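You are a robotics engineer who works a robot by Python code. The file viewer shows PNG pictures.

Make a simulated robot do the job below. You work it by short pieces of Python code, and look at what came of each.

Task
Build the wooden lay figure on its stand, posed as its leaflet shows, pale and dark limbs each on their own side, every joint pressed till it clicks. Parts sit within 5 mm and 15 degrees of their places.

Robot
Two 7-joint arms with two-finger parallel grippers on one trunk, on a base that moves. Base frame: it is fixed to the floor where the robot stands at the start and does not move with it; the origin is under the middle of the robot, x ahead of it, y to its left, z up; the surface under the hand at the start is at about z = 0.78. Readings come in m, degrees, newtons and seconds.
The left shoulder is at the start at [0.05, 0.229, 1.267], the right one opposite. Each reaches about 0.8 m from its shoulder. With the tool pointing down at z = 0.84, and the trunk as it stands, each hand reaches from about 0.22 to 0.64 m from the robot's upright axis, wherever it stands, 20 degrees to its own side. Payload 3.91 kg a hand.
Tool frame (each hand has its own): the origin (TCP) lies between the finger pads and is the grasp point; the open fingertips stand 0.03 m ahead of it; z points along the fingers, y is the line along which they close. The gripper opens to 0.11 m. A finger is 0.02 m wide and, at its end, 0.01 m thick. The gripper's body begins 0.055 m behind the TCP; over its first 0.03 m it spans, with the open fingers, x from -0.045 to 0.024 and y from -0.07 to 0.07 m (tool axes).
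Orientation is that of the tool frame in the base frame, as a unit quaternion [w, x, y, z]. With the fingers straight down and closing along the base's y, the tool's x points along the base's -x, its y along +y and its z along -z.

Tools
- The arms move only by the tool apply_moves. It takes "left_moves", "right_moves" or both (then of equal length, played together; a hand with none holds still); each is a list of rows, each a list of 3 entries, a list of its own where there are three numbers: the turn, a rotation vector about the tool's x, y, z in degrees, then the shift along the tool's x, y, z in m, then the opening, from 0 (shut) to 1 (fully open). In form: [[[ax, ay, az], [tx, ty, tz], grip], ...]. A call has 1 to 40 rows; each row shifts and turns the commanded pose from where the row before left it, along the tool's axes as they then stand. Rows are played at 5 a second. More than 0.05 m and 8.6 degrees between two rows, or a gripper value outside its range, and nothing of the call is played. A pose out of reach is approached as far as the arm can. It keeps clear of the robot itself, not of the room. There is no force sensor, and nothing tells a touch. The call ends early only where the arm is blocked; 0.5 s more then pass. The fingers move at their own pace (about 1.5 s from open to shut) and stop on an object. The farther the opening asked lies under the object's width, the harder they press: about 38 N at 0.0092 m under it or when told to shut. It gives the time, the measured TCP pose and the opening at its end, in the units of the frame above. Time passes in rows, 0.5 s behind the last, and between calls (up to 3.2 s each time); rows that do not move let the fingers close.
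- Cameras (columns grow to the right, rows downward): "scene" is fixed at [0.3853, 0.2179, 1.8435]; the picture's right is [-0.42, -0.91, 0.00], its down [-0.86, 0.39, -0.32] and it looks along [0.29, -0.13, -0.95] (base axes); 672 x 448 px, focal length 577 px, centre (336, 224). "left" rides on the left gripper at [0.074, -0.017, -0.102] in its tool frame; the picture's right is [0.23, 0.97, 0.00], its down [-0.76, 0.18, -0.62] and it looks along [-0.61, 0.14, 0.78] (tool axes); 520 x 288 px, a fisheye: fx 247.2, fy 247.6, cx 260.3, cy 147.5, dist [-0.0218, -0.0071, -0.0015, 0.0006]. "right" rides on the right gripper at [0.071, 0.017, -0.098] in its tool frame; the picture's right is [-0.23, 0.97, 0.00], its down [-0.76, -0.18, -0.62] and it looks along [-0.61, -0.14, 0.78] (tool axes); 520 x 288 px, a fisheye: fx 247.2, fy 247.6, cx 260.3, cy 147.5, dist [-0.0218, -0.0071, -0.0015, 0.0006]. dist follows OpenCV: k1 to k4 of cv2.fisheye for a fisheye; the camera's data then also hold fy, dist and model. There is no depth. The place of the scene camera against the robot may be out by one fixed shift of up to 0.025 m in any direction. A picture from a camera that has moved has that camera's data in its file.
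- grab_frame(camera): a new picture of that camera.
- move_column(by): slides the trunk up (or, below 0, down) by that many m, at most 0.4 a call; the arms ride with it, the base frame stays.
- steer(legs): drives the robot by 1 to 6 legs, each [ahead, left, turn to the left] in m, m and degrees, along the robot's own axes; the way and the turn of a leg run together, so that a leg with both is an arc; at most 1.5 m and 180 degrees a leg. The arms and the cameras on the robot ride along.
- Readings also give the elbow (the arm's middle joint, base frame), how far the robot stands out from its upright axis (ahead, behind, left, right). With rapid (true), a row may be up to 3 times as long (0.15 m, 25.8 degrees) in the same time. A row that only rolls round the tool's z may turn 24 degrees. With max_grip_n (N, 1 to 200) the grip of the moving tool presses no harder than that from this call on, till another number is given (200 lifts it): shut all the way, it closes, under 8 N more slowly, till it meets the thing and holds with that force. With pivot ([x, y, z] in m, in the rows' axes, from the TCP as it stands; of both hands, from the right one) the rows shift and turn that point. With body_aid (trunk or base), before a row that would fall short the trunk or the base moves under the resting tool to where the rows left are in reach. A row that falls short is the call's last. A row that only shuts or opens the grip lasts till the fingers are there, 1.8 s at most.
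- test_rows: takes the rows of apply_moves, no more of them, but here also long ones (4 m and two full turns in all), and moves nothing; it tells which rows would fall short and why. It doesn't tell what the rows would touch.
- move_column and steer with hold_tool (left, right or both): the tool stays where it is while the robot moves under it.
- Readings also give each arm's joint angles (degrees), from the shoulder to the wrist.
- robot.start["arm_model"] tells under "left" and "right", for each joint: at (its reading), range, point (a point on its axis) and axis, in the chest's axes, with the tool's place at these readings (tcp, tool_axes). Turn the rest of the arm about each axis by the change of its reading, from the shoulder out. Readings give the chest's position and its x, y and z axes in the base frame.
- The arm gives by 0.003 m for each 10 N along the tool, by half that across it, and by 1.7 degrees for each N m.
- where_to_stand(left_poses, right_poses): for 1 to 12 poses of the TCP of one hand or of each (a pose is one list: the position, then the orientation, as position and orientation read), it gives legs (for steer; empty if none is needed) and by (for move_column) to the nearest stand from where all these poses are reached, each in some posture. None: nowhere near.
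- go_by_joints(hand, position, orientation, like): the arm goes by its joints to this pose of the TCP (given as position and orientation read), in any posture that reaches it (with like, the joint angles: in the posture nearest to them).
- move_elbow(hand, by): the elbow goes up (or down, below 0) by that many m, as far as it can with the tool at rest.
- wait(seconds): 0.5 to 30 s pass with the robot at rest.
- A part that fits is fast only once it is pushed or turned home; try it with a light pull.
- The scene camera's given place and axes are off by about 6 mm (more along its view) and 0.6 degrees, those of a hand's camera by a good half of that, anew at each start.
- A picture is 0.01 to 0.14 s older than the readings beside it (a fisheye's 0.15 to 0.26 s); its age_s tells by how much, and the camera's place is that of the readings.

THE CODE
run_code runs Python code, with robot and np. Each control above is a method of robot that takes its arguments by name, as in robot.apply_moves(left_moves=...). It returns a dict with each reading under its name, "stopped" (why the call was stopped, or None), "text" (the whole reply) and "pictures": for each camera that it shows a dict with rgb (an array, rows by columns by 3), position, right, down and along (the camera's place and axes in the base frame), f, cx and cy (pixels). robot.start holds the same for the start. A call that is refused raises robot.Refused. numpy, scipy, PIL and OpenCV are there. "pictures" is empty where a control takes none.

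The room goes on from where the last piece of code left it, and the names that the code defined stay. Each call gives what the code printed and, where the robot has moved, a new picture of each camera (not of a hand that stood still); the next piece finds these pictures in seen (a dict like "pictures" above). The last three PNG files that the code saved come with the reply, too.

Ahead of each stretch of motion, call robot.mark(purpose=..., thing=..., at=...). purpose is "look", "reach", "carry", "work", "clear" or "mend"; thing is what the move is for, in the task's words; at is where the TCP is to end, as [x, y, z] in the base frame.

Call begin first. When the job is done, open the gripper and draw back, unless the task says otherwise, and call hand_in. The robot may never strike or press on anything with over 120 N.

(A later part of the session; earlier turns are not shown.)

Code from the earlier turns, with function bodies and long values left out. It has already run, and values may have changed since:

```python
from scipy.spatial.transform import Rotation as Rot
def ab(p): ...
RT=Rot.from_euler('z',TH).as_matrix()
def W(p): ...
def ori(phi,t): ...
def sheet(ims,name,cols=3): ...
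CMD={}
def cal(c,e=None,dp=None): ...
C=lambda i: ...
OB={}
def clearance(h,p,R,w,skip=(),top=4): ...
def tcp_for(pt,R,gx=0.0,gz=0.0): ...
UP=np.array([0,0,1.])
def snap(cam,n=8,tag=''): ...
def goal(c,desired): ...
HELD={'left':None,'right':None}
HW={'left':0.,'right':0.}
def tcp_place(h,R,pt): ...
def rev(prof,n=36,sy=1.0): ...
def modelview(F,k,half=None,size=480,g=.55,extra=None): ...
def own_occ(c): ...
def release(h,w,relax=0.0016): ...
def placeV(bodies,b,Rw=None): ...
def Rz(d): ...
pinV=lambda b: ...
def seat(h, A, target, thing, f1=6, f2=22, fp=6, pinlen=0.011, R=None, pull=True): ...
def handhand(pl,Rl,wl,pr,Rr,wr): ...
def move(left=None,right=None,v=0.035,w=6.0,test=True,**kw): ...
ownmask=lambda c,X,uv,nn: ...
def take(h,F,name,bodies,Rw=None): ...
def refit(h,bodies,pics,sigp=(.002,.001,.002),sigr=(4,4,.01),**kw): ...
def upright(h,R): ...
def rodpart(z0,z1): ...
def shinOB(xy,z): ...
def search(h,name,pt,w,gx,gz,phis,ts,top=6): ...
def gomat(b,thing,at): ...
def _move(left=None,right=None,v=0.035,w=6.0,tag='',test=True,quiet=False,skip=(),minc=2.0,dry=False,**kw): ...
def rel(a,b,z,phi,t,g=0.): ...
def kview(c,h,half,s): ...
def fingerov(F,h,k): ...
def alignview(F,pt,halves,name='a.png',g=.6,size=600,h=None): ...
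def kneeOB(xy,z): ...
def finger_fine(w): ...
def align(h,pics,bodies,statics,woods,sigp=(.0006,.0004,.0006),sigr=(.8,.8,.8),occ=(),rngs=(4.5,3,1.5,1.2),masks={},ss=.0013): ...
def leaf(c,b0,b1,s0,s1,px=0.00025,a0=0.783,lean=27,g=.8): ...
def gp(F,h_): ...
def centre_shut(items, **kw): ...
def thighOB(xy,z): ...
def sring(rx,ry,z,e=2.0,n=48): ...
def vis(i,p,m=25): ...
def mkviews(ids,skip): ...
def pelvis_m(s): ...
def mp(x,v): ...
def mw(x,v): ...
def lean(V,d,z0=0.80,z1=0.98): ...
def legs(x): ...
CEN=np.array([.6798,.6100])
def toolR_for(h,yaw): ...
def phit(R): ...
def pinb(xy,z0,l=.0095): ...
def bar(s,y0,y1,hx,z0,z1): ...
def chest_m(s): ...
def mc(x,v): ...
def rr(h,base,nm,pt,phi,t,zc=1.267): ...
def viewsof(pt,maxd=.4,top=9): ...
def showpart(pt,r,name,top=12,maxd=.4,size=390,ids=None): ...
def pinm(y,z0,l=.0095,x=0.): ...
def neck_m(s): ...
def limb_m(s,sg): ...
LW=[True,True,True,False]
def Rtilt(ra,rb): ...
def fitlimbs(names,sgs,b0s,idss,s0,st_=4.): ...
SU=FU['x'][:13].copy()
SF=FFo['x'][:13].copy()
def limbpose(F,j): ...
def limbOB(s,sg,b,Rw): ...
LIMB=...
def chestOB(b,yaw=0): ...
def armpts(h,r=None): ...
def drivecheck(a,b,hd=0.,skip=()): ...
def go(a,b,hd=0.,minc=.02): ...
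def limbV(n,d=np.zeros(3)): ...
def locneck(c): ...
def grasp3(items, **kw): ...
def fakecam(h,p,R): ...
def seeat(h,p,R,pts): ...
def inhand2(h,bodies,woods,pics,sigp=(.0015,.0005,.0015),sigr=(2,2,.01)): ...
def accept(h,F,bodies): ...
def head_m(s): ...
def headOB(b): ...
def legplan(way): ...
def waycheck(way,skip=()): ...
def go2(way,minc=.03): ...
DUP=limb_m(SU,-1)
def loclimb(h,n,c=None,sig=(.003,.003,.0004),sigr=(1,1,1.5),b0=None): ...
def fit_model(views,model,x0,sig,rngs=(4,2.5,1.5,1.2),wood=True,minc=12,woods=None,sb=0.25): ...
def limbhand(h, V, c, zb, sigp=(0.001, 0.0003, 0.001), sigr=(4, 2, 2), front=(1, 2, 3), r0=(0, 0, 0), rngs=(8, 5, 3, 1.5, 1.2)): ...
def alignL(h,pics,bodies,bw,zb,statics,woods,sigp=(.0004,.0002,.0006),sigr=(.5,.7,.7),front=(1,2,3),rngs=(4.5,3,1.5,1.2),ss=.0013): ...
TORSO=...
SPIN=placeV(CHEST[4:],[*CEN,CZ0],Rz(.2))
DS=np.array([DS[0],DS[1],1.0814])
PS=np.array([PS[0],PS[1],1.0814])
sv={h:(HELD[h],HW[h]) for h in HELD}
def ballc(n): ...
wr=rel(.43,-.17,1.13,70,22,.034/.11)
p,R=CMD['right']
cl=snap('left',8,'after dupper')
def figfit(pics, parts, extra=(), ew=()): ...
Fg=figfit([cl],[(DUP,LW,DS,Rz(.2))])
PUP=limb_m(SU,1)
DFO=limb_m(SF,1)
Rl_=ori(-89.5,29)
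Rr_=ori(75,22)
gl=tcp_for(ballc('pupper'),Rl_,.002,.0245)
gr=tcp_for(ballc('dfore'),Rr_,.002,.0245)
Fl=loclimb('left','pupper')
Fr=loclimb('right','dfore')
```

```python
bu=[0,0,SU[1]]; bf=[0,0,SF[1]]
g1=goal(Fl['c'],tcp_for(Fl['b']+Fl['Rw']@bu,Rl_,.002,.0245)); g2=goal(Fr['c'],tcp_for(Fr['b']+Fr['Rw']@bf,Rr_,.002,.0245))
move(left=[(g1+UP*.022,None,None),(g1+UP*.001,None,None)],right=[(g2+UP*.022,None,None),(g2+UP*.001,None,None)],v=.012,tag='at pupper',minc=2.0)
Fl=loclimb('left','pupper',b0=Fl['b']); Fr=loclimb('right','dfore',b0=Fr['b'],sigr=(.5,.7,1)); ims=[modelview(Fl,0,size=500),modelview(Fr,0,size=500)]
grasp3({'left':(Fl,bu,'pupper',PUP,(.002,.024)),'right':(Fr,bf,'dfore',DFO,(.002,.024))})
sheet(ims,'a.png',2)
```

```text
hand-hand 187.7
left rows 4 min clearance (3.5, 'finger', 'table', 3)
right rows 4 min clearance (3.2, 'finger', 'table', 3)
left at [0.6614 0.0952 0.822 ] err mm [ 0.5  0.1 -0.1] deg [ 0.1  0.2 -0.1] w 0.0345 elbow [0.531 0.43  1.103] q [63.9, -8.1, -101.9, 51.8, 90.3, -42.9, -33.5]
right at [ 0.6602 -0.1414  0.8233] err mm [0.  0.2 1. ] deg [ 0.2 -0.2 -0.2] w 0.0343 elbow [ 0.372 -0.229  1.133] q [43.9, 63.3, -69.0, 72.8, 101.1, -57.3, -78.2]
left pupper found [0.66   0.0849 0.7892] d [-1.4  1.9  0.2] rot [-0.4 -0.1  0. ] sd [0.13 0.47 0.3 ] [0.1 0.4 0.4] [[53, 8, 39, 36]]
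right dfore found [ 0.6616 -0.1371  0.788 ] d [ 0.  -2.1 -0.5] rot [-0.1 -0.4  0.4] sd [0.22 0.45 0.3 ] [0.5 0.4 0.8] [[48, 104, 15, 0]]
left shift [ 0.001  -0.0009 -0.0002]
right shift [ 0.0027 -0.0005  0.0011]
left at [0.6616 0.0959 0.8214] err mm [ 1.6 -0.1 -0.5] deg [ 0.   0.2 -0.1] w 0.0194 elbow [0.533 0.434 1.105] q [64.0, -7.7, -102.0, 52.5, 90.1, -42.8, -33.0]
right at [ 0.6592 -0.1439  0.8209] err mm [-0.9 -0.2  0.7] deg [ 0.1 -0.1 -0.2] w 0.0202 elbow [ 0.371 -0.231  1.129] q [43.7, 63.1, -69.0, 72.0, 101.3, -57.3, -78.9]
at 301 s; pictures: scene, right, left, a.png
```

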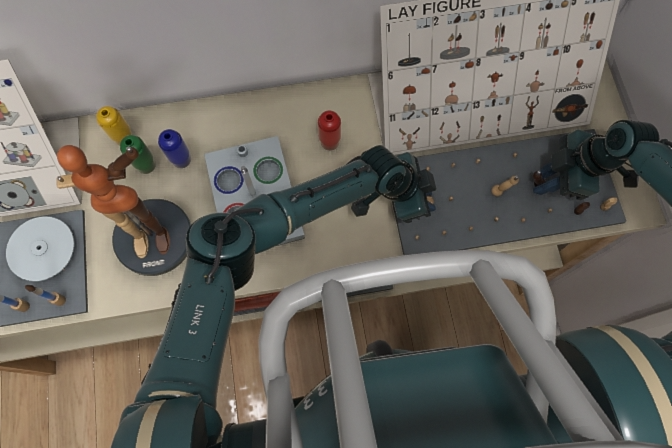

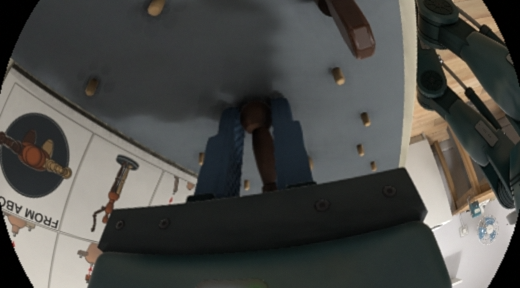

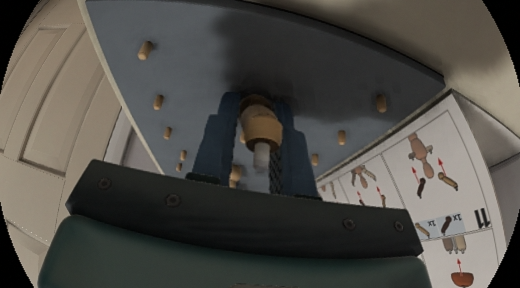

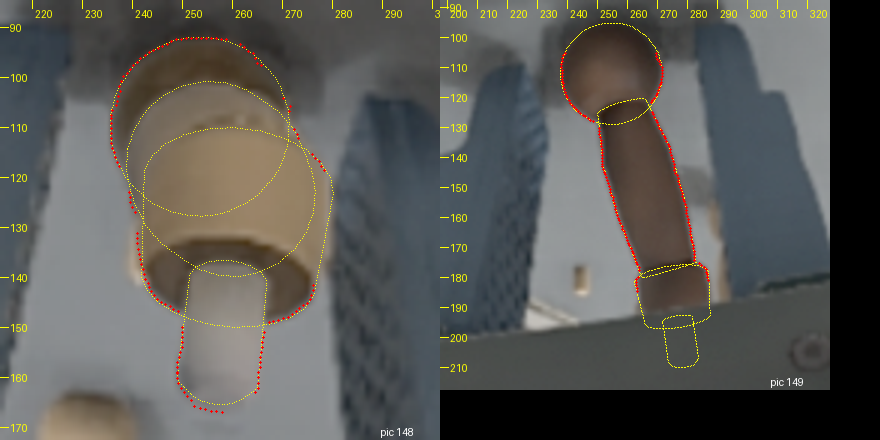

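```python
cr150=snap('right',8,'dfore held')
pl,Rl_=CMD['left']; pr,Rr_=CMD['right']; wl=rel(.42,.16,1.16,-58,27); wr=rel(.41,-.075,1.19,8,32)
robot.mark(purpose='carry',thing='pale upper arm (left) and dark forearm (right)',at=W(PS+[0,0,.05]).tolist())
move(left=[(pl+UP*.02,None,None),(pl+UP*.07,None,None),(W([.645,.20,1.02]),ori(-75,28),None),wl],right=[(pr+UP*.02,None,None),(pr+UP*.07,None,None),(W([.645,-.05,1.04]),ori(50,26),None),wr],tag='carry pupper',skip=['pegs'],minc=1.)
go2([(.16,.36,0),(.16,.61,0)])
cl=snap('left',8,'carry pupper'); cr=snap('right',8,'carry dfore')
Fp=limbhand('left',PUP,cl,SU[1]); Ff=limbhand('right',DFO,cr,SF[1],front=(),sigr=(3,2,2))
sheet([modelview(Fp,0,size=700),modelview(Ff,0,size=700)],'a.png',2)
```

```text
hand-hand 149.0
left rows 19 min clearance (10.0, 'part', 'table', 0)
right rows 19 min clearance (8.0, 'part', 'table', 0)
left at [0.6293 0.424  1.1604] err mm [-0.6 -1.7  0.4] deg [-0.2  0.1  0.1] w 0.0194 elbow [0.426 0.753 1.29 ] q [107.0, 59.5, -92.1, 120.8, 102.1, -69.4, 4.3]
right at [0.62   0.1904 1.1913] err mm [ 0.3 -0.3  1.3] deg [ 0.  -0.1  0. ] w 0.0202 elbow [ 0.529 -0.11   1.264] q [93.9, 32.0, -70.3, 125.4, 72.8, -102.1, 80.0]
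way check {'left hand': (0.055, 'head', 34), 'left arm': (0.152, 'head', 0), 'right hand': (0.087, 'dupper', 49), 'right arm': (0.188, 'wall', 0)} max a 0.21
base [0.1588 0.6104 1.2417] 0.23835634604113545 [0.466, 0.295, 0.546, 0.444]
left ball [ 0.0018 -0.0001  0.0226] d [-0.2 -0.1 -1.4] +- [0.3  0.14 0.56] rot [0.2 1.1 0.4] +- [0.3 0.4 0.5] [[20, 5, 52, 80]]
right ball [ 0.0019 -0.0002  0.0233] d [-0.1 -0.2 -0.7] +- [0.43 0.13 0.74] rot [ 1.9  2.  -0.8] +- [2.1 1.1 1.9] [[37, 57, 0, 0]]
at 309 s; pictures: scene, right, left, a.png
```

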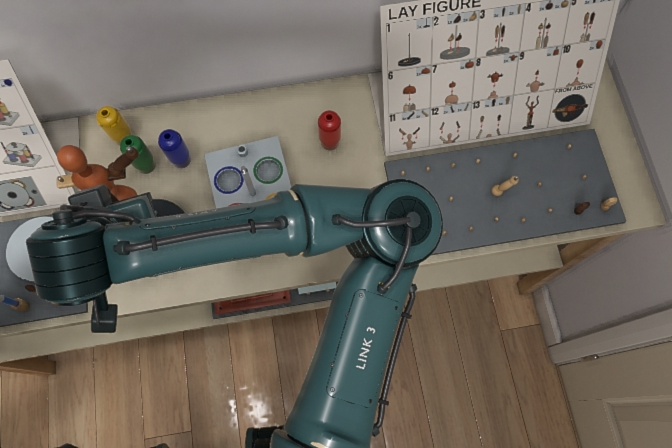

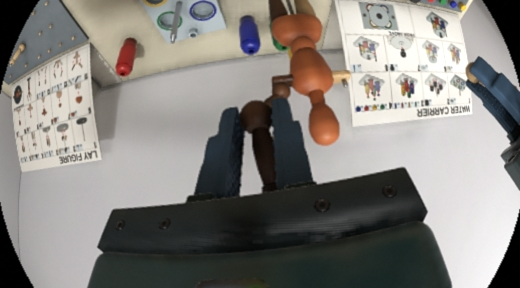

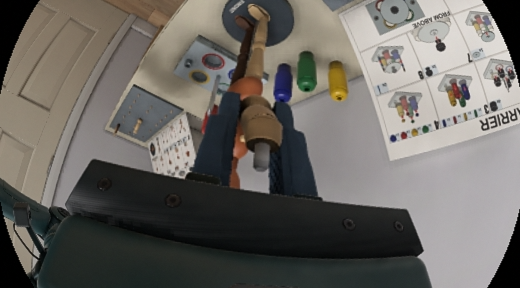

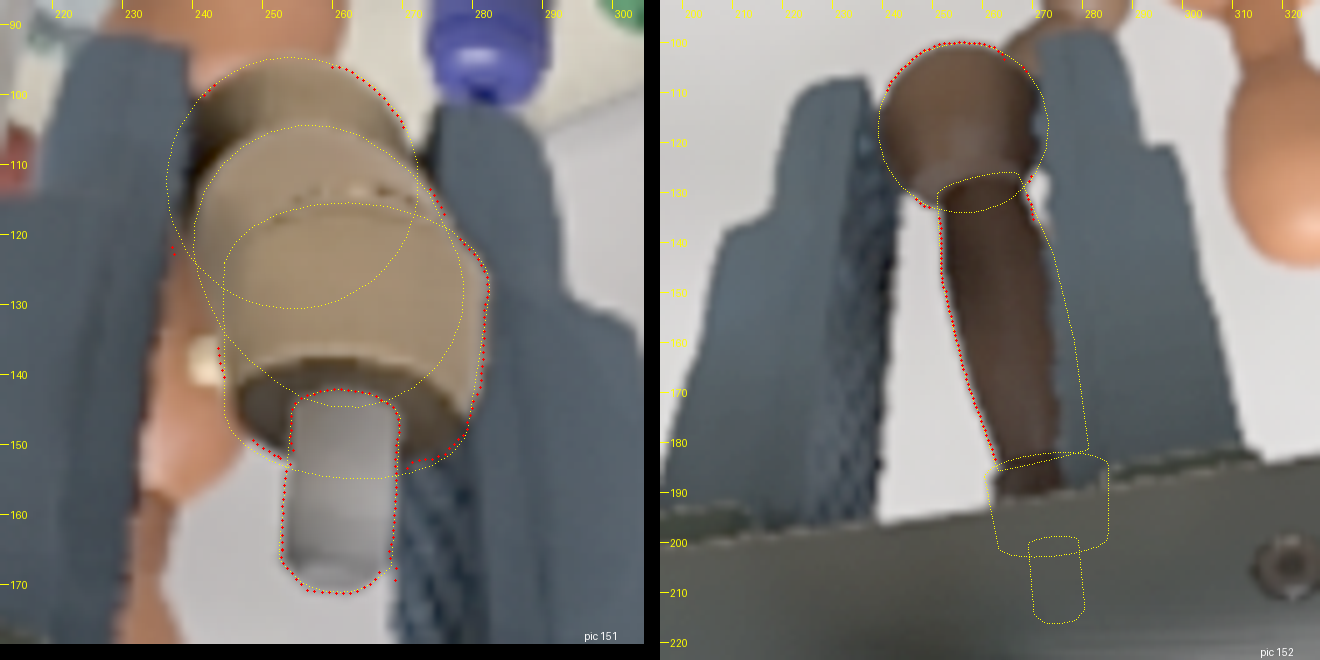

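```python
accept('left',Fp,PUP)
Rl_=RT@Rz(.2)@Fp['R'].T; print(phit(Rl_),RT.T@Rl_)
hv=tcp_place('left',Rl_,PS+[0,0,.019])
robot.mark(purpose='carry',thing='pale upper arm',at=hv.tolist())
move(left=[(hv+W([-.014,.03,.012]),ori(-80,23),None),(hv,Rl_,None)],tag='hover pupper',minc=3)
cl=snap('left',8,'hover pupper'); cr=snap('right',8,'hover pupper')
DUPs=placeV(DUP,DS,Rz(.2))
A=alignL('left',[cl,cr],PUP,LW,SU[1],TORSO+SPIN[:1],[True]*7+[False]); print('target',PS)
alignview(A,PS+[0,0,.025],[60,55],size=770)
```

```text
(np.float64(-88.5), np.float64(20.9)) [[ 0.0125  0.9999  0.0092]
 [ 0.9342 -0.0084 -0.3567]
 [-0.3566  0.013  -0.9342]]
hand-hand 99.6
left rows 7 min clearance (9.7, 'part', 'chest', 6)
left at [0.6792 0.6568 1.132 ] err mm [-0.3  1.  -0.3] deg [-0.   0.2 -0.1] w 0.0194 elbow [0.49  0.959 1.285] q [99.0, 25.9, -90.8, 81.1, 109.3, -77.0, -36.4]
left part at [0.6794 0.6509 1.1017] up [ 0.002  -0.0031  1.    ] yaw 0.0 | d [-0.   0.1  0.3] [ 0.2 -0.1 -0. ] shifts [ 0.2  0.7  2.2 -0.1  1.9  1.9  0.6 -0.2 -0.4] sd [0.07 0.26 0.35] [[0, 5, 41, 80, 117, 12, 28, 9, 0, 0, 7, 0, 0, 0, 0, 0], [6, 0, 0, 0, 110, 12, 70, 37, 38, 15, 100, 10, 33, 17, 29, 27]]
target [0.6797 0.6495 1.0814]
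at 311 s; pictures: scene, left, a.png
```

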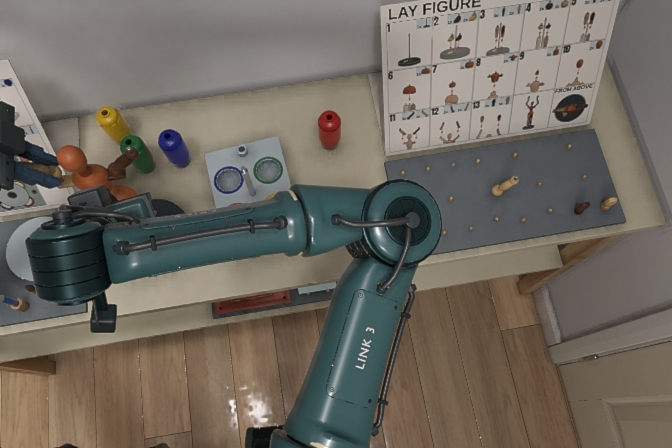

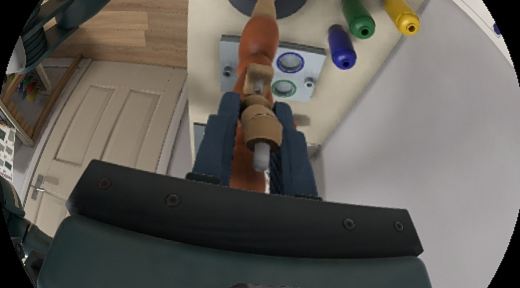

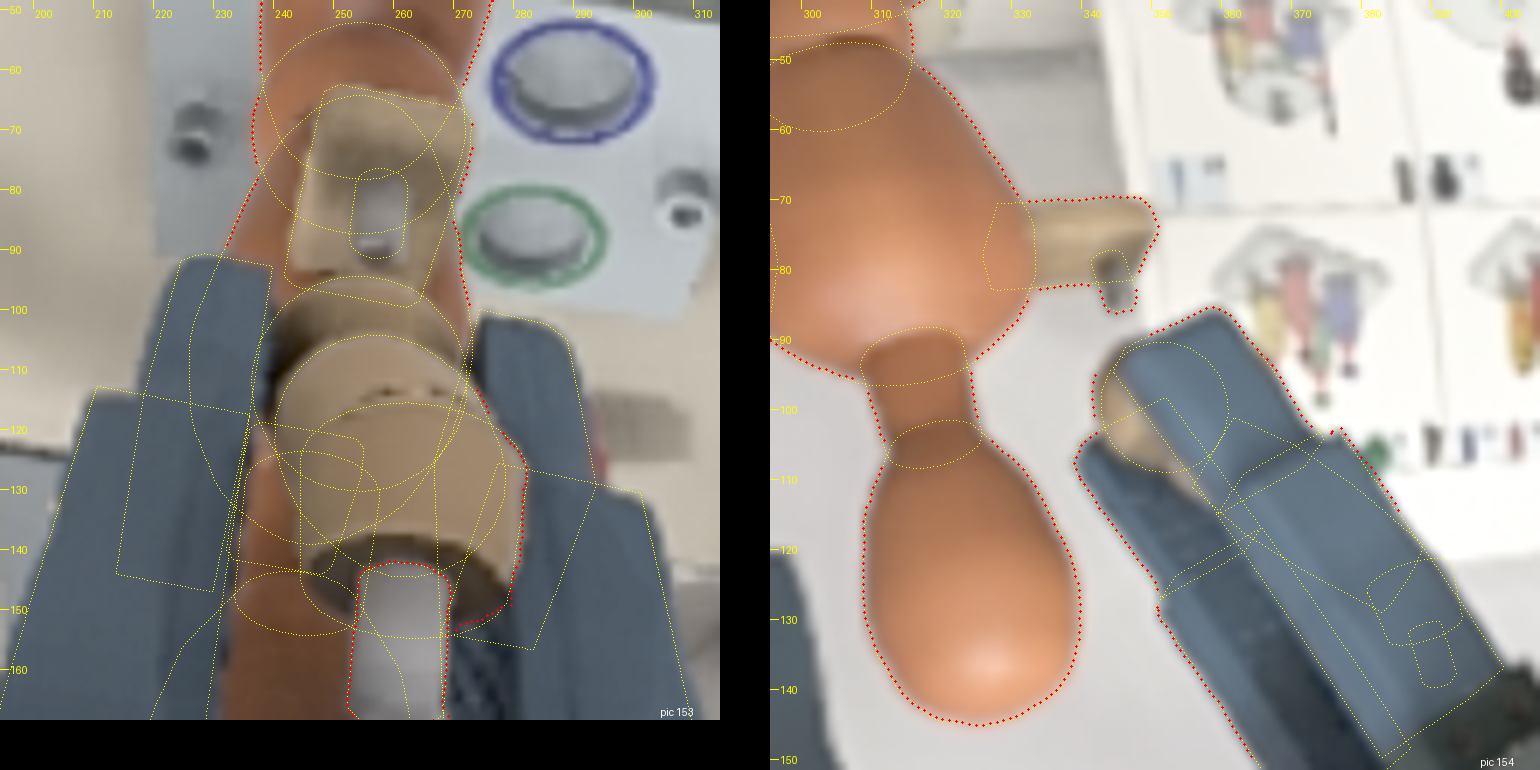

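```python
r=seat('left',A,PS,'pale upper arm',f1=0,f2=22,fp=8); print(r)
cl=snap('left',8,'pupper in'); cr=snap('right',8,'pupper in')
A2=alignL('left',[cl,cr],PUP,LW,SU[1],TORSO,[True]*7,sigp=(.001,.0003,.001),sigr=(3,2,2),rngs=(7,4.5,3,1.5,1.2))
alignview(A2,PS+[0,0,.025],[60,55],size=770)
```

```text
inserted: err change [0.3 1.  0.4]
touch cmd z 1.113 z 1.1154 err [0.1 1.4 2.4] w 0.0194
press cmd z 1.1058 z 1.1136 err [0.2 3.4 7.8] w 0.0194
travel 1.8 force 28.7 z below planned home -1.9
pull cmd z 1.1161 z 1.1148 err [ 0.3  0.5 -1.4] w 0.0194
rise in pull 1.2 of 2.3
(np.float64(0.0018200663134351203), np.float64(0.0012183624285602157))
left part at [0.6799 0.6496 1.0821] up [-0.0013  0.0019  1.    ] yaw -0.4 | d [-0.6  0.1  1. ] [-0.3 -0.1 -0.7] shifts [-0.4  0.8  0.5 -0.1  2.2  1.6  0.6 -0.2 -0.3] sd [0.07 0.26 0.33] [[2, 5, 41, 79, 125, 22, 0, 12, 0, 6, 3, 0, 0, 0, 0], [6, 0, 0, 0, 110, 12, 71, 23, 38, 15, 100, 23, 20, 26, 23]]
at 315 s; pictures: scene, left, a.png
```

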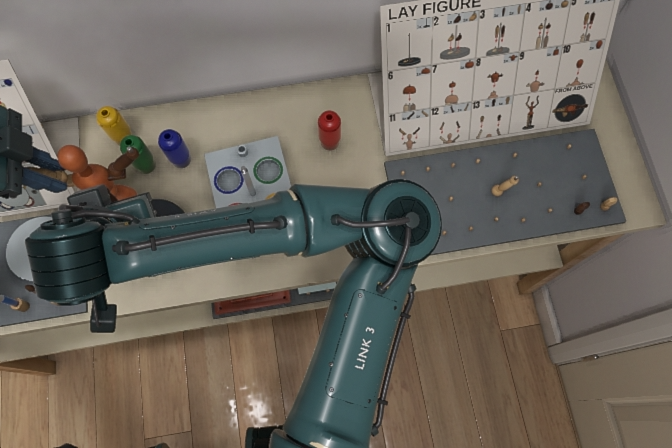

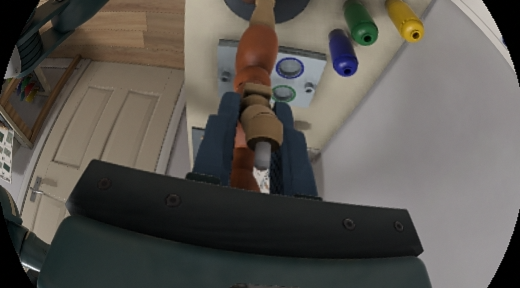

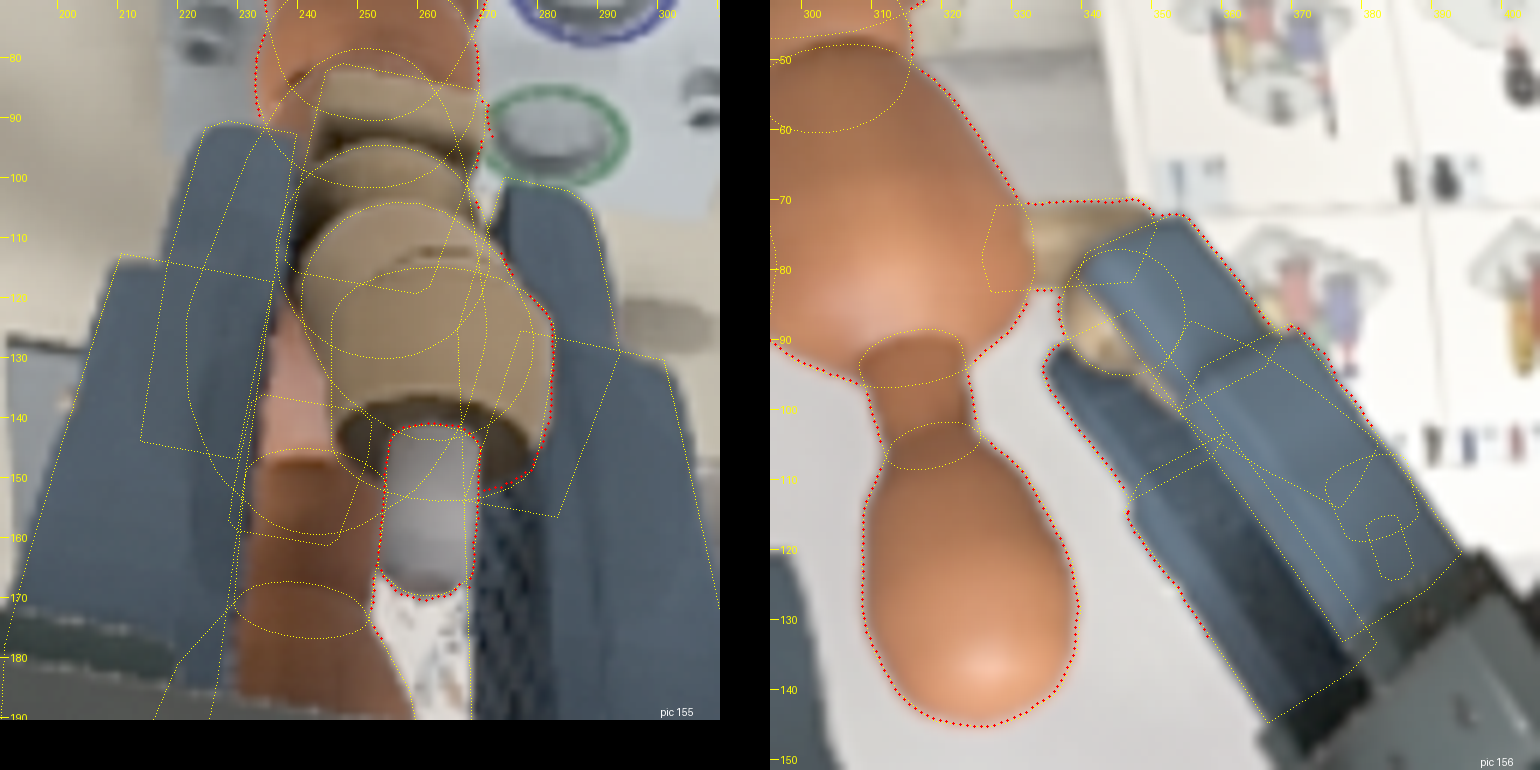

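```python
OB['pupper']=limbOB(SU,1,PS,Rz(.2))
DE=DS+Rz(.2)@[0,-SU[2],SU[4]]; PE=PS+Rz(.2)@[0,SU[2],SU[4]]; print(DE,PE)
Ff=limbhand('right',DFO,cr,SF[1],front=(),sigr=(1.5,1.5,1.5))
Rr_=RT@Rz(.2)@Ff['R'].T; print(phit(Rr_),RT.T@Rr_); hv=W(DE+[0,0,.019])-Rr_@Ff['B']
site=[DE-[0,0,.05],DE,DE+[0,0,.03],DE+[0,.0167,.088]]
for pl,phi,t in [([.57,.64,1.22],0,38),([.57,.64,1.23],5,38),([.57,.62,1.23],10,38),([.58,.63,1.21],5,42)]:
    print(pl,phi,t,seeat('left',W(pl),ori(phi,t),site),handhand(W(pl),ori(phi,t),.034,hv,Rr_,.02)); rr('left',(.159,.61,0),'view',pl,phi,t,1.24)
rr('right',(.159,.61,0),'put',ab(hv),*phit(Rr_),1.24)
```

```text
[0.6801 0.535  1.1357] [0.6795 0.685  1.1357]
right ball [ 0.0019 -0.0002  0.0233] d [-0.1 -0.2 -0.7] +- [0.43 0.13 0.74] rot [ 1.1  2.3 -0.9] +- [1.3 0.8 1.4] [[39, 57, 0, 0]]
(np.float64(72.6), np.float64(25.5)) [[-0.2135 -0.9685  0.1284]
 [-0.8776  0.2479  0.4103]
 [-0.4292 -0.0251 -0.9029]]
[0.57, 0.64, 1.22] 0 38 (array([0.445, 0.626, 1.256]), [[169.0, 37.0], [155.0, 72.0], [147.0, 97.0], [147.0, 154.0]]) 74.7
left (0.159, 0.61, 0) view 0 38 err 0.0 margin 24.0 J4 [125.  22. -97. 120.  84. -84.  98.] [0.45 0.94 1.41]
[0.57, 0.64, 1.23] 5 38 (array([0.447, 0.615, 1.266]), [[163.0, 25.0], [149.0, 59.0], [140.0, 83.0], [139.0, 140.0]]) 72.2
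left (0.159, 0.61, 0) view 5 38 err 0.0 margin 27.0 J4 [128.  20. -98. 117.  87. -86. 101.] [0.45 0.93 1.42]
[0.57, 0.62, 1.23] 10 38 (array([0.449, 0.584, 1.266]), [[172.0, 22.0], [157.0, 57.0], [148.0, 82.0], [148.0, 141.0]]) 54.8
left (0.159, 0.61, 0) view 10 38 err 0.0 margin 28.0 J6 [130.  14. -99. 113.  89. -87. 107.] [0.45 0.9  1.43]
[0.58, 0.63, 1.21] 5 42 (array([0.454, 0.605, 1.237]), [[166.0, 25.0], [151.0, 64.0], [142.0, 92.0], [143.0, 154.0]]) 57.5
left (0.159, 0.61, 0) view 5 42 err 0.0 margin 26.0 J4 [ 125.   17. -100.  118.   80.  -86.  106.] [0.46 0.91 1.41]
right (0.159, 0.61, 0) put 72.6 25.5 err 0.0 margin 35.0 J6 [ 99.  35. -81.  89. 104. -80. -17.] [0.47 0.22 1.28]
at 315 s; pictures: none, as the robot has not moved
```

```python
accept('right',Ff,DFO)
tgt=W([.57,.645,1.225]); robot.mark(purpose='clear',thing='pale upper arm',at=tgt.tolist())
release('left',.034,.0028)
p,R=CMD['left']
move(left=[(p+W([0,.012,.03]),None,None),(p+W([-.002,.035,.075]),None,None),(p+W([-.055,.03,.105]),ori(-48,30),None),(tgt,ori(0,38),None)],
     right=[(CMD['right'][0],None,None),(W([.60,.495,1.195]),ori(45,28),None),(hv+W([-.012,-.012,.008]),ori(68,26),None),(hv,Rr_,None)],tag='clear L',minc=3,dry=True)
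move(left=[(p+W([0,.012,.03]),None,None),(p+W([-.002,.035,.075]),None,None),(p+W([-.055,.045,.105]),ori(-48,30),None),(tgt+W([0,.03,0]),ori(-8,38),None)],tag='clear L',minc=3,dry=True)
```

```text
released 0.0343 [ 0.3 -0.3  0.1]
hand-hand 78.8
left rows 22 min clearance (6.8, 'finger', 'pupper', 0)
right rows 22 min clearance (9.3, 'part', 'dupper', 21)
hand-hand 23.6
left rows 20 min clearance (6.8, 'finger', 'pupper', 0)
at 316 s; pictures: scene, left
```

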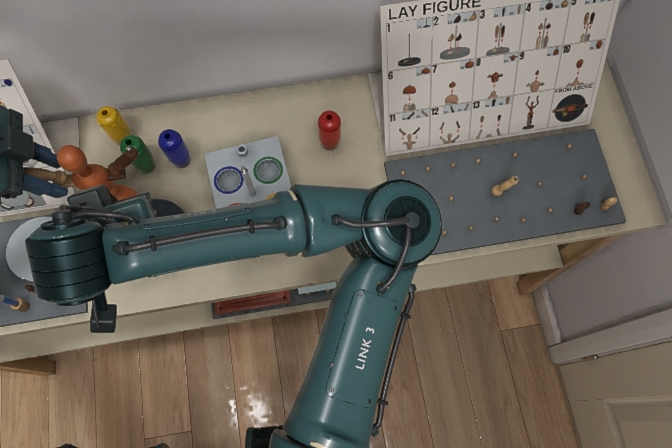

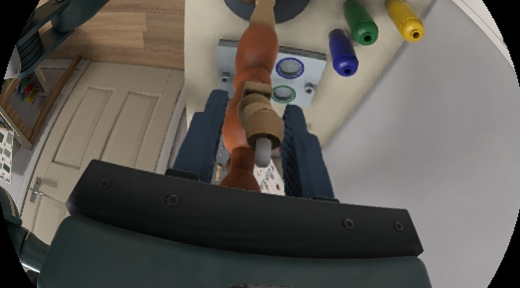

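```python
robot.mark(purpose='carry',thing='dark forearm',at=hv.tolist())
move(left=[(p+W([0,.012,.03]),None,None),(p+W([-.002,.035,.075]),None,None),(p+W([-.055,.03,.105]),ori(-48,30),None),(tgt,ori(0,38),None)],
     right=[(W([.60,.495,1.195]),ori(45,28),None),(hv+W([-.012,-.012,.008]),ori(68,26),None),(hv,Rr_,None)],tag='hover dfore',minc=3)
cl=snap('left',8,'hover dfore'); cr=snap('right',8,'hover dfore')
PUPs=placeV(PUP,PS,Rz(.2))
A=alignL('right',[cr,cl],DFO,LW,SF[1],TORSO+DUPs,[True]*7+LW,sigr=(2,1.5,1.5),front=()); print('target',DE)
alignview(A,DE+[0,.005,.035],[75,64],size=770)
```

```text
hand-hand 78.8
left rows 22 min clearance (6.8, 'finger', 'pupper', 0)
right rows 22 min clearance (9.3, 'part', 'dupper', 21)
left at [0.57   0.647  1.2256] err mm [0.  2.  0.6] deg [-0.2 -0.2  0.1] w 0.0343 elbow [0.442 0.946 1.413] q [126.7, 23.3, -98.0, 120.4, 84.4, -83.1, 97.6]
right at [0.6784 0.5281 1.1877] err mm [1.2 0.9 0.9] deg [ 0.1 -0.3 -0.2] w 0.0202 elbow [0.48  0.231 1.239] q [87.0, 32.1, -64.3, 89.2, 93.6, -89.2, -18.4]
right part at [0.679  0.5375 1.1573] up [-0.0059  0.0034  1.    ] yaw -0.1 | d [ 0.2  0.  -0.2] [-0.3 -0.  -0.1] shifts [-2.   2.   2.   0.1  1.4  2.4  0.2  0.1  0. ] sd [0.1  0.22 0.23] [[40, 58, 0, 0, 99, 6, 58, 15, 16, 0, 41, 0, 6, 28, 17, 0, 0, 0, 0], [0, 31, 27, 19, 10, 8, 65, 18, 27, 12, 77, 28, 63, 21, 13, 8, 28, 42, 37]]
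target [0.6801 0.535  1.1357]
at 321 s; pictures: scene, right, left, a.png
```

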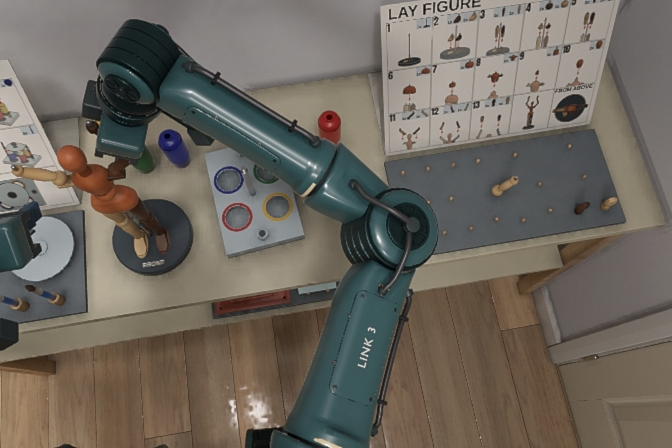

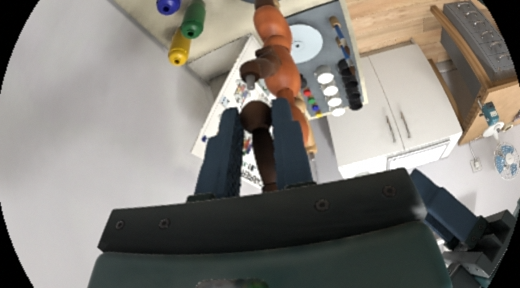

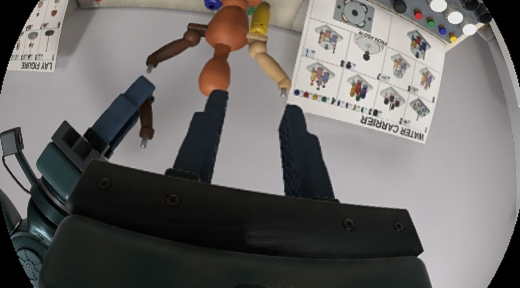

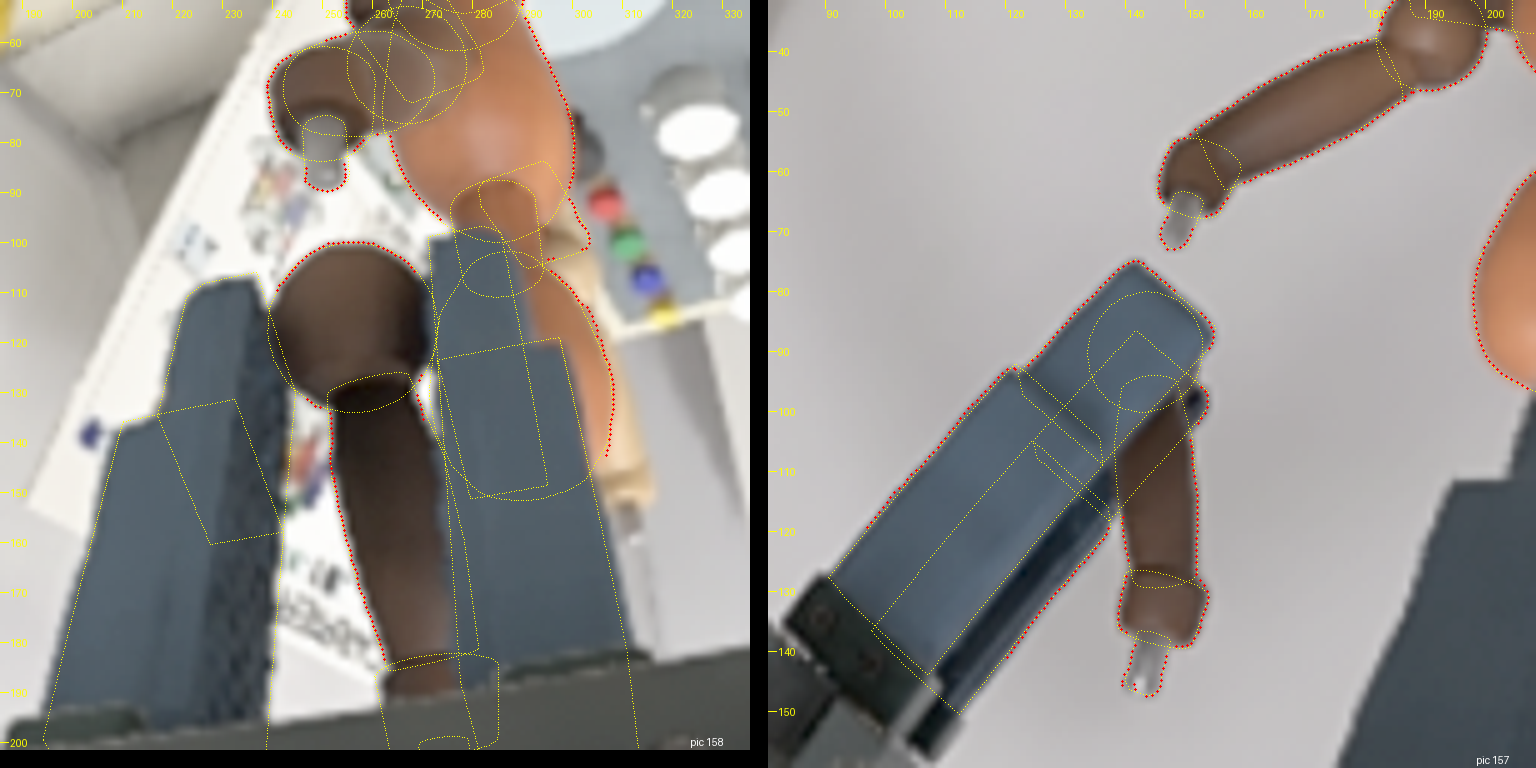

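```python
r=seat('right',A,DE,'dark forearm',f1=0,f2=21,fp=7); print(r)
cl=snap('left',8,'dfore in'); cr=snap('right',8,'dfore in')
A2=alignL('right',[cr,cl],DFO,LW,SF[1],TORSO+DUPs[:3],[True]*10,sigr=(2,1.5,1.5),front=())
alignview(A2,DE+[0,.005,.025],[75,64],size=770)
```

```text
inserted: err change [-0.6 -0.1 -0.4]
touch cmd z 1.1662 z 1.1662 err [ 0.2  1.2 -0.1] w 0.0202
press cmd z 1.1595 z 1.1642 err [-0.5 -0.6  4.7] w 0.0202
travel 2.0 force 13.9 z below planned home 1.9
pull cmd z 1.1652 z 1.1645 err [-0.1  0.9 -0.7] w 0.0202
rise in pull 0.3 of 1.9
(np.float64(0.0019798271609094975), np.float64(0.00030778152388077906))
right part at [0.6809 0.535  1.1337] up [ 0.0033 -0.0011  1.    ] yaw -0.1 | d [-0.1 -0.  -0.1] [ 0.2 -0.  -0.2] shifts [-0.2  1.4  1.4 -0.1  2.2  1.2  0.5  0.1 -0.1] sd [0.11 0.25 0.25] [[14, 58, 0, 0, 104, 15, 35, 14, 16, 0, 42, 1, 9, 15, 0, 0, 0, 0], [0, 26, 26, 17, 9, 8, 62, 18, 27, 13, 77, 28, 63, 3, 8, 19, 27, 31]]
at 324 s; pictures: scene, right, a.png
```

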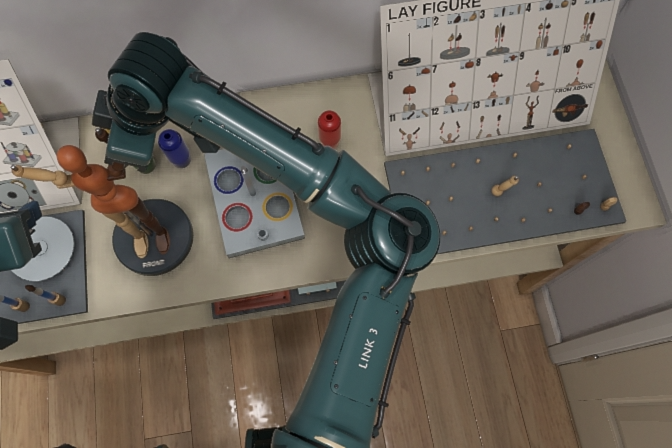

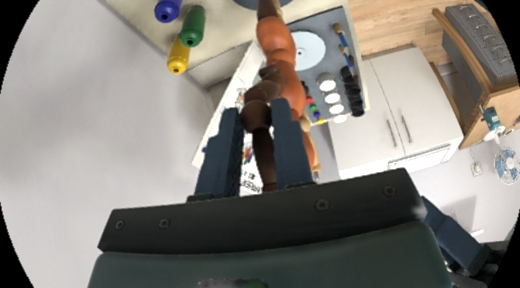

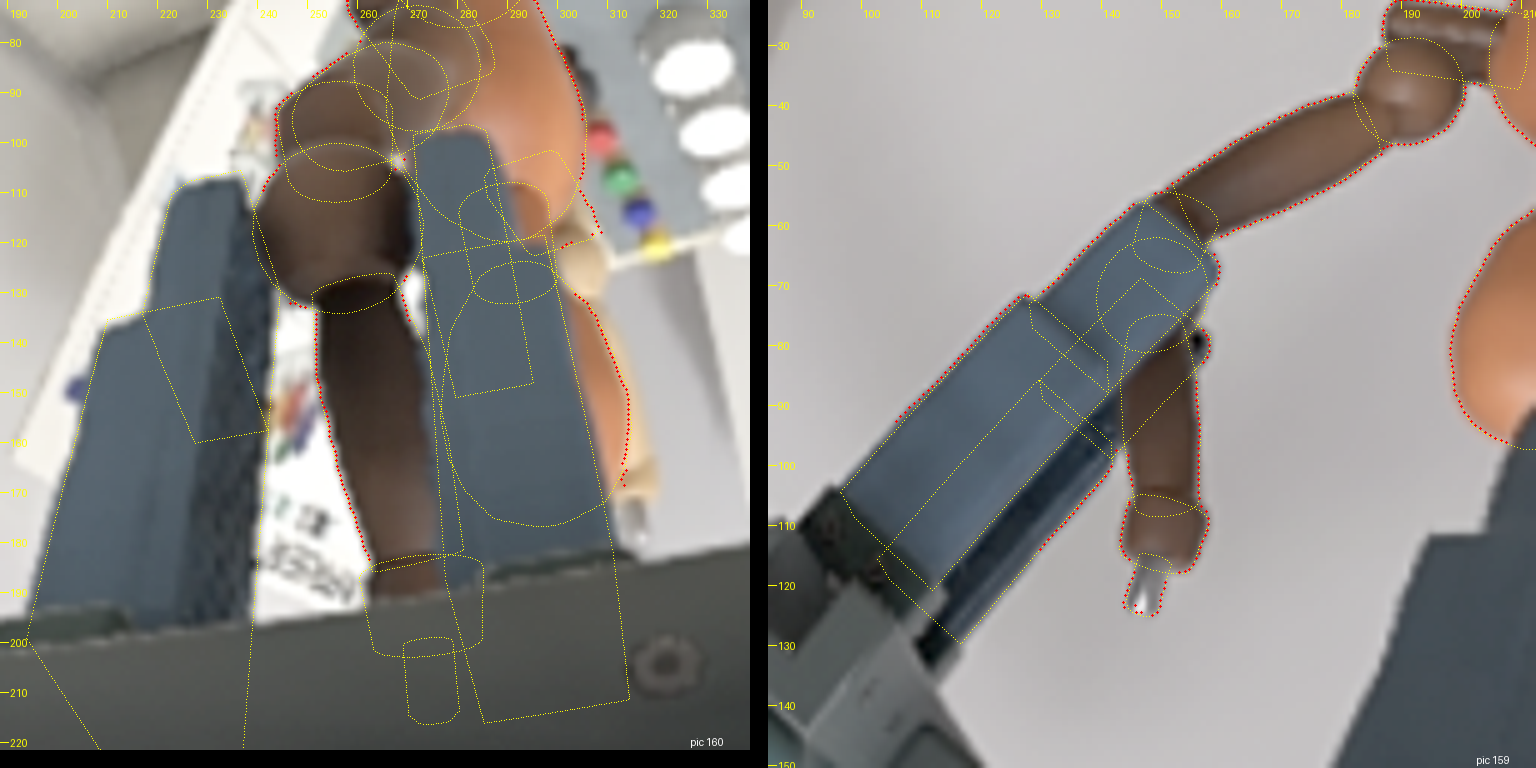

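```python
showpart([.596,-.248,.81],.032,'a.png',ids=[14,16,12,63,96,97,98,129,131,128,2,130])
showpart([.596,-.196,.81],.032,'b.png',ids=[14,16,12,63,61,96,98,129,131,128,149,150])
for i in [14,12,63,96,97,129,131,128,149,150]: print(i,np.round(ab(C(i)['position']),3))
```

```text
[(np.float64(0.11095451420020731), 14), (np.float64(0.11048944244805327), 16), (np.float64(0.124167261968019), 12), (np.float64(0.08167434797551745), 63), (np.float64(0.25606103430302674), 96), (np.float64(0.2395755419348982), 97), (np.float64(0.23873099656053948), 98), (np.float64(0.2928690482086997), 129), (np.float64(0.277471366366696), 131), (np.float64(0.7145559126260389), 128), (np.float64(0.34922538947380594), 2), (np.float64(0.2800067843293609), 130)]
[(np.float64(0.14518272519059952), 14), (np.float64(0.1452320140634946), 16), (np.float64(0.15514597099215352), 12), (np.float64(0.11461591608677979), 63), (np.float64(0.1359867910160167), 61), (np.float64(0.21878208529208848), 96), (np.float64(0.1976191720119408), 98), (np.float64(0.24911684711953622), 129), (np.float64(0.2310811397887054), 131), (np.float64(0.6699123915181441), 128), (np.float64(0.0988725261229998), 149), (np.float64(0.09824861394764979), 150)]
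14 [ 0.527 -0.306  0.875]
12 [ 0.529 -0.305  0.898]
63 [ 0.567 -0.284  0.877]
96 [ 0.504 -0.052  0.946]
97 [ 0.501 -0.048  0.902]
129 [0.678 0.006 0.93 ]
131 [0.677 0.005 0.89 ]
128 [0.515 0.372 1.155]
149 [ 0.609 -0.247  0.894]
150 [ 0.609 -0.25   0.891]
at 324 s; pictures: a.png, b.png
```

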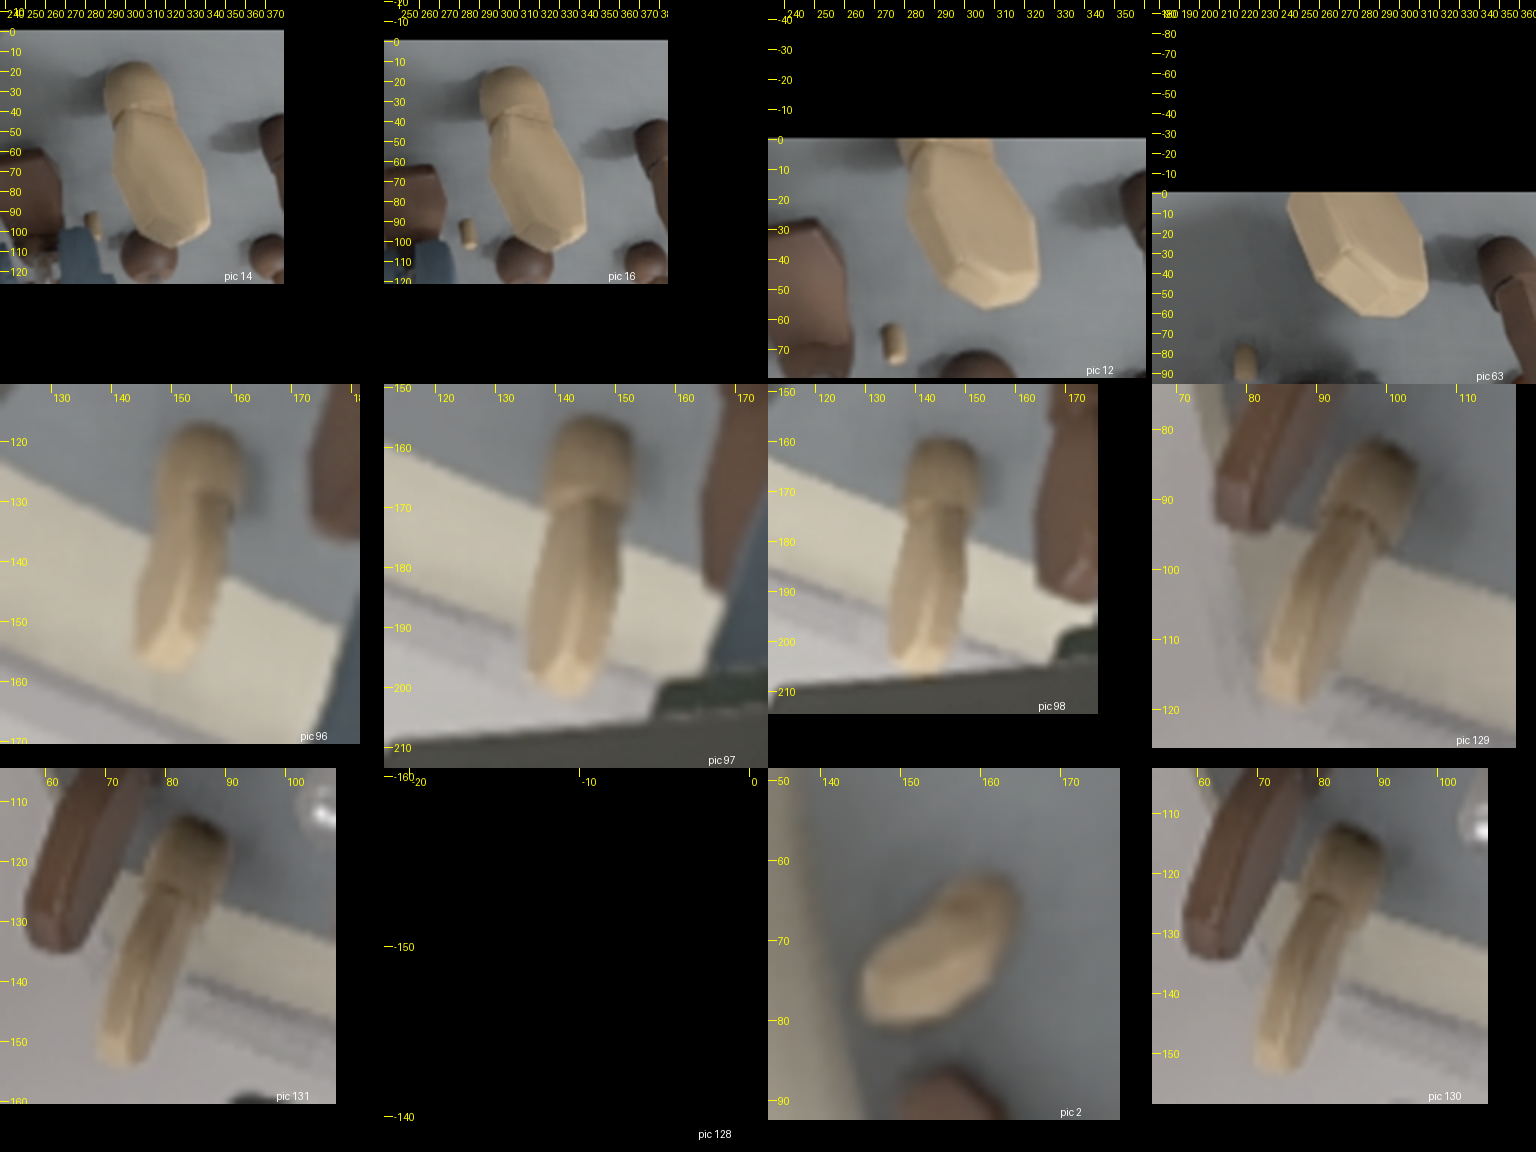

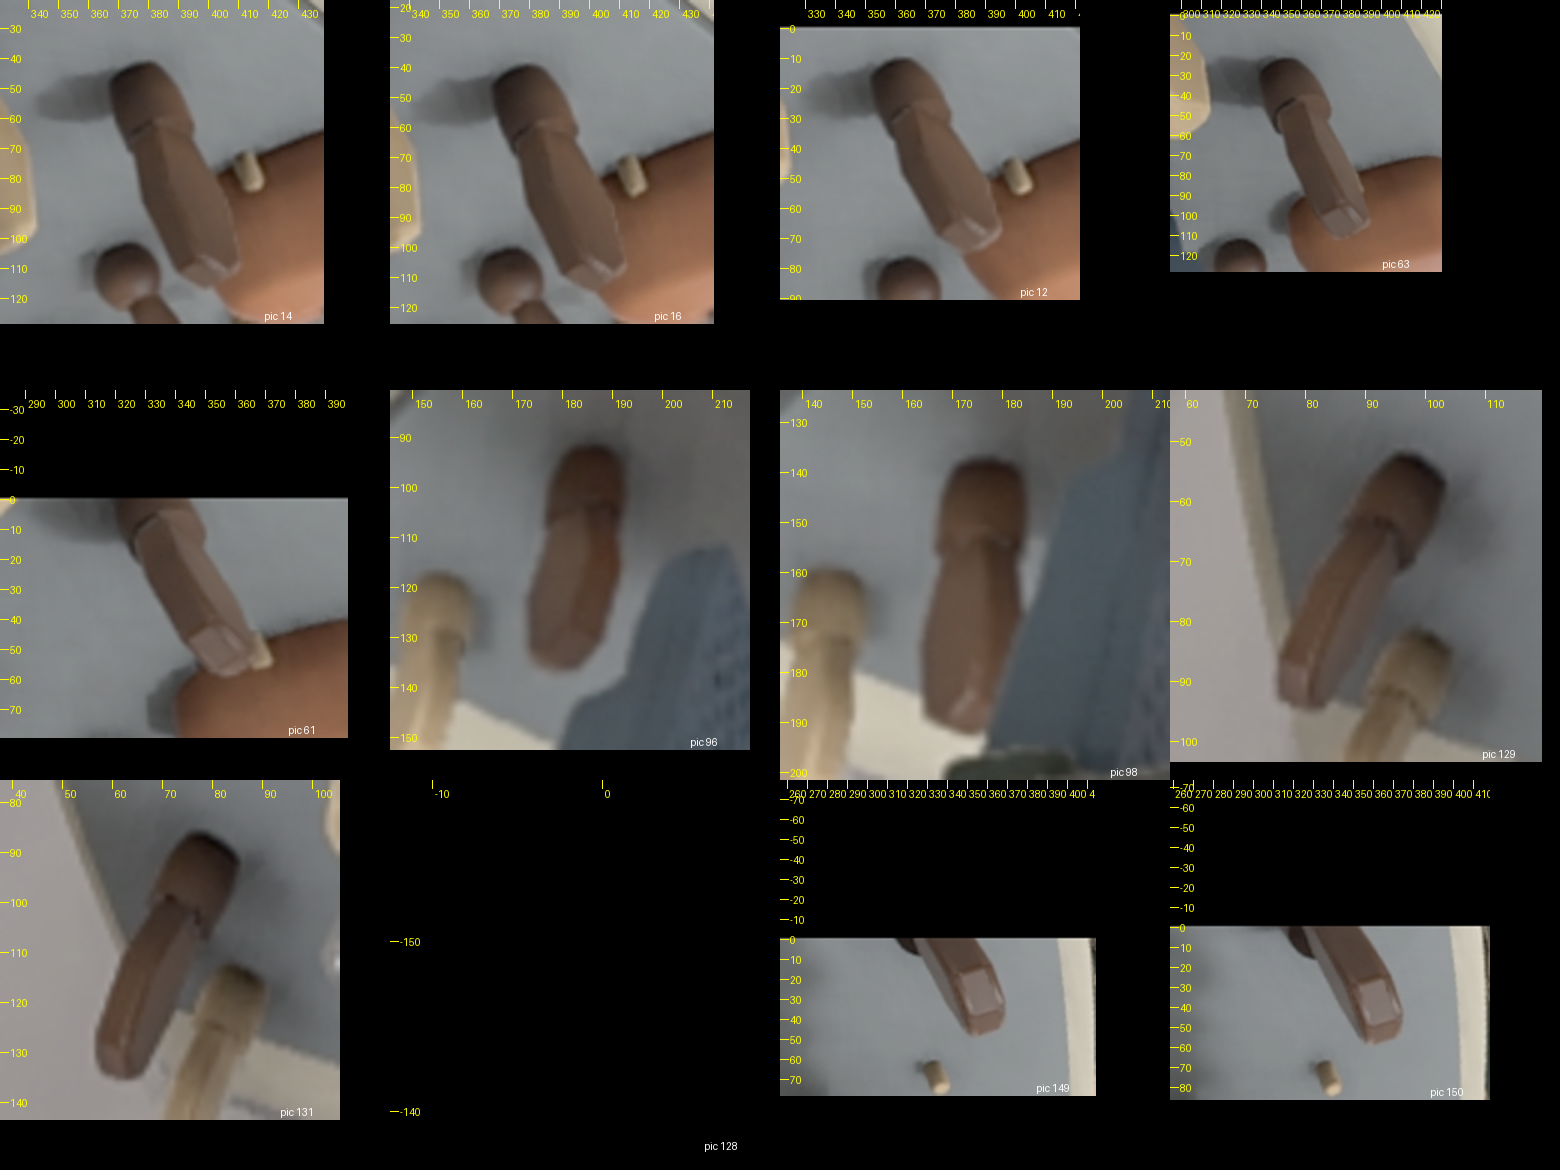

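```python
def hand_m(s):
    r0,r1,r2,hw,th,w0,w1,w2,w3,z1,z2,z3=s; c=.001
    wrist=rev([(r0,0),(r1,hw*.45),(r2,hw)],28)
    P_=[]
    for w_,z in ((w0,hw-.001),(w1,z1),(w2,z2),(w3,z3)):
        for sx in (-1,1):
            for sy in (-1,1):
                P_+=[[sx*th,sy*(w_-c),z-(c if z==z3 else 0)],[sx*(th-c),sy*w_,z]]
    return [wrist,np.array(P_)]
idp=[14,12,63,96,97,129,131,2]; idd=[14,12,63,61,96,129,131,149,2]
vs=[]
for j,(n,ids) in enumerate((('phand',idp),('dhand',idd))):
    for v in mkviews(ids,[n,'chest','head','neck','pupper','dupper','dfore']): v['j']=j; v['k']=len(vs); vs.append(v)
def mh(x,v):
    o=12+4*v['j']; return placeV(hand_m(x[:12]),x[o:o+3]+x[20+3*v['k']:23+3*v['k']],Rz(x[o+3]))
FHa=fit_model(vs,mh,np.r_[.006,.0075,.007,.014,.004,.006,.0105,.009,.005,.028,.040,.045,.596,-.248,.788,0,.596,-.196,.788,0,np.zeros(3*len(vs))],np.r_[[.001]*3,.002,.001,[.002]*4,.004,.003,.003,[.002,.002,.0004,12]*2,[.0008]*(3*len(vs))],(5,4,3,2,1.2,1.2))
print(np.round(FHa['x'][:12],4),np.round(FHa['x'][12:20],4),np.round(FHa['sd'][12:20],4))
sheet([modelview(FHa,k,size=380) for k in range(16)],'a.png',4)
```

```text
[0.0063 0.0077 0.0074 0.0141 0.0037 0.0062 0.0105 0.0075 0.0049 0.0285 0.0408 0.044 ] [ 0.5953 -0.247   0.7882  0.342   0.5954 -0.1948  0.7884 -0.4451] [0.0003 0.0004 0.0003 0.4673 0.0003 0.0003 0.0003 0.3939]
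at 324 s; pictures: a.png
```

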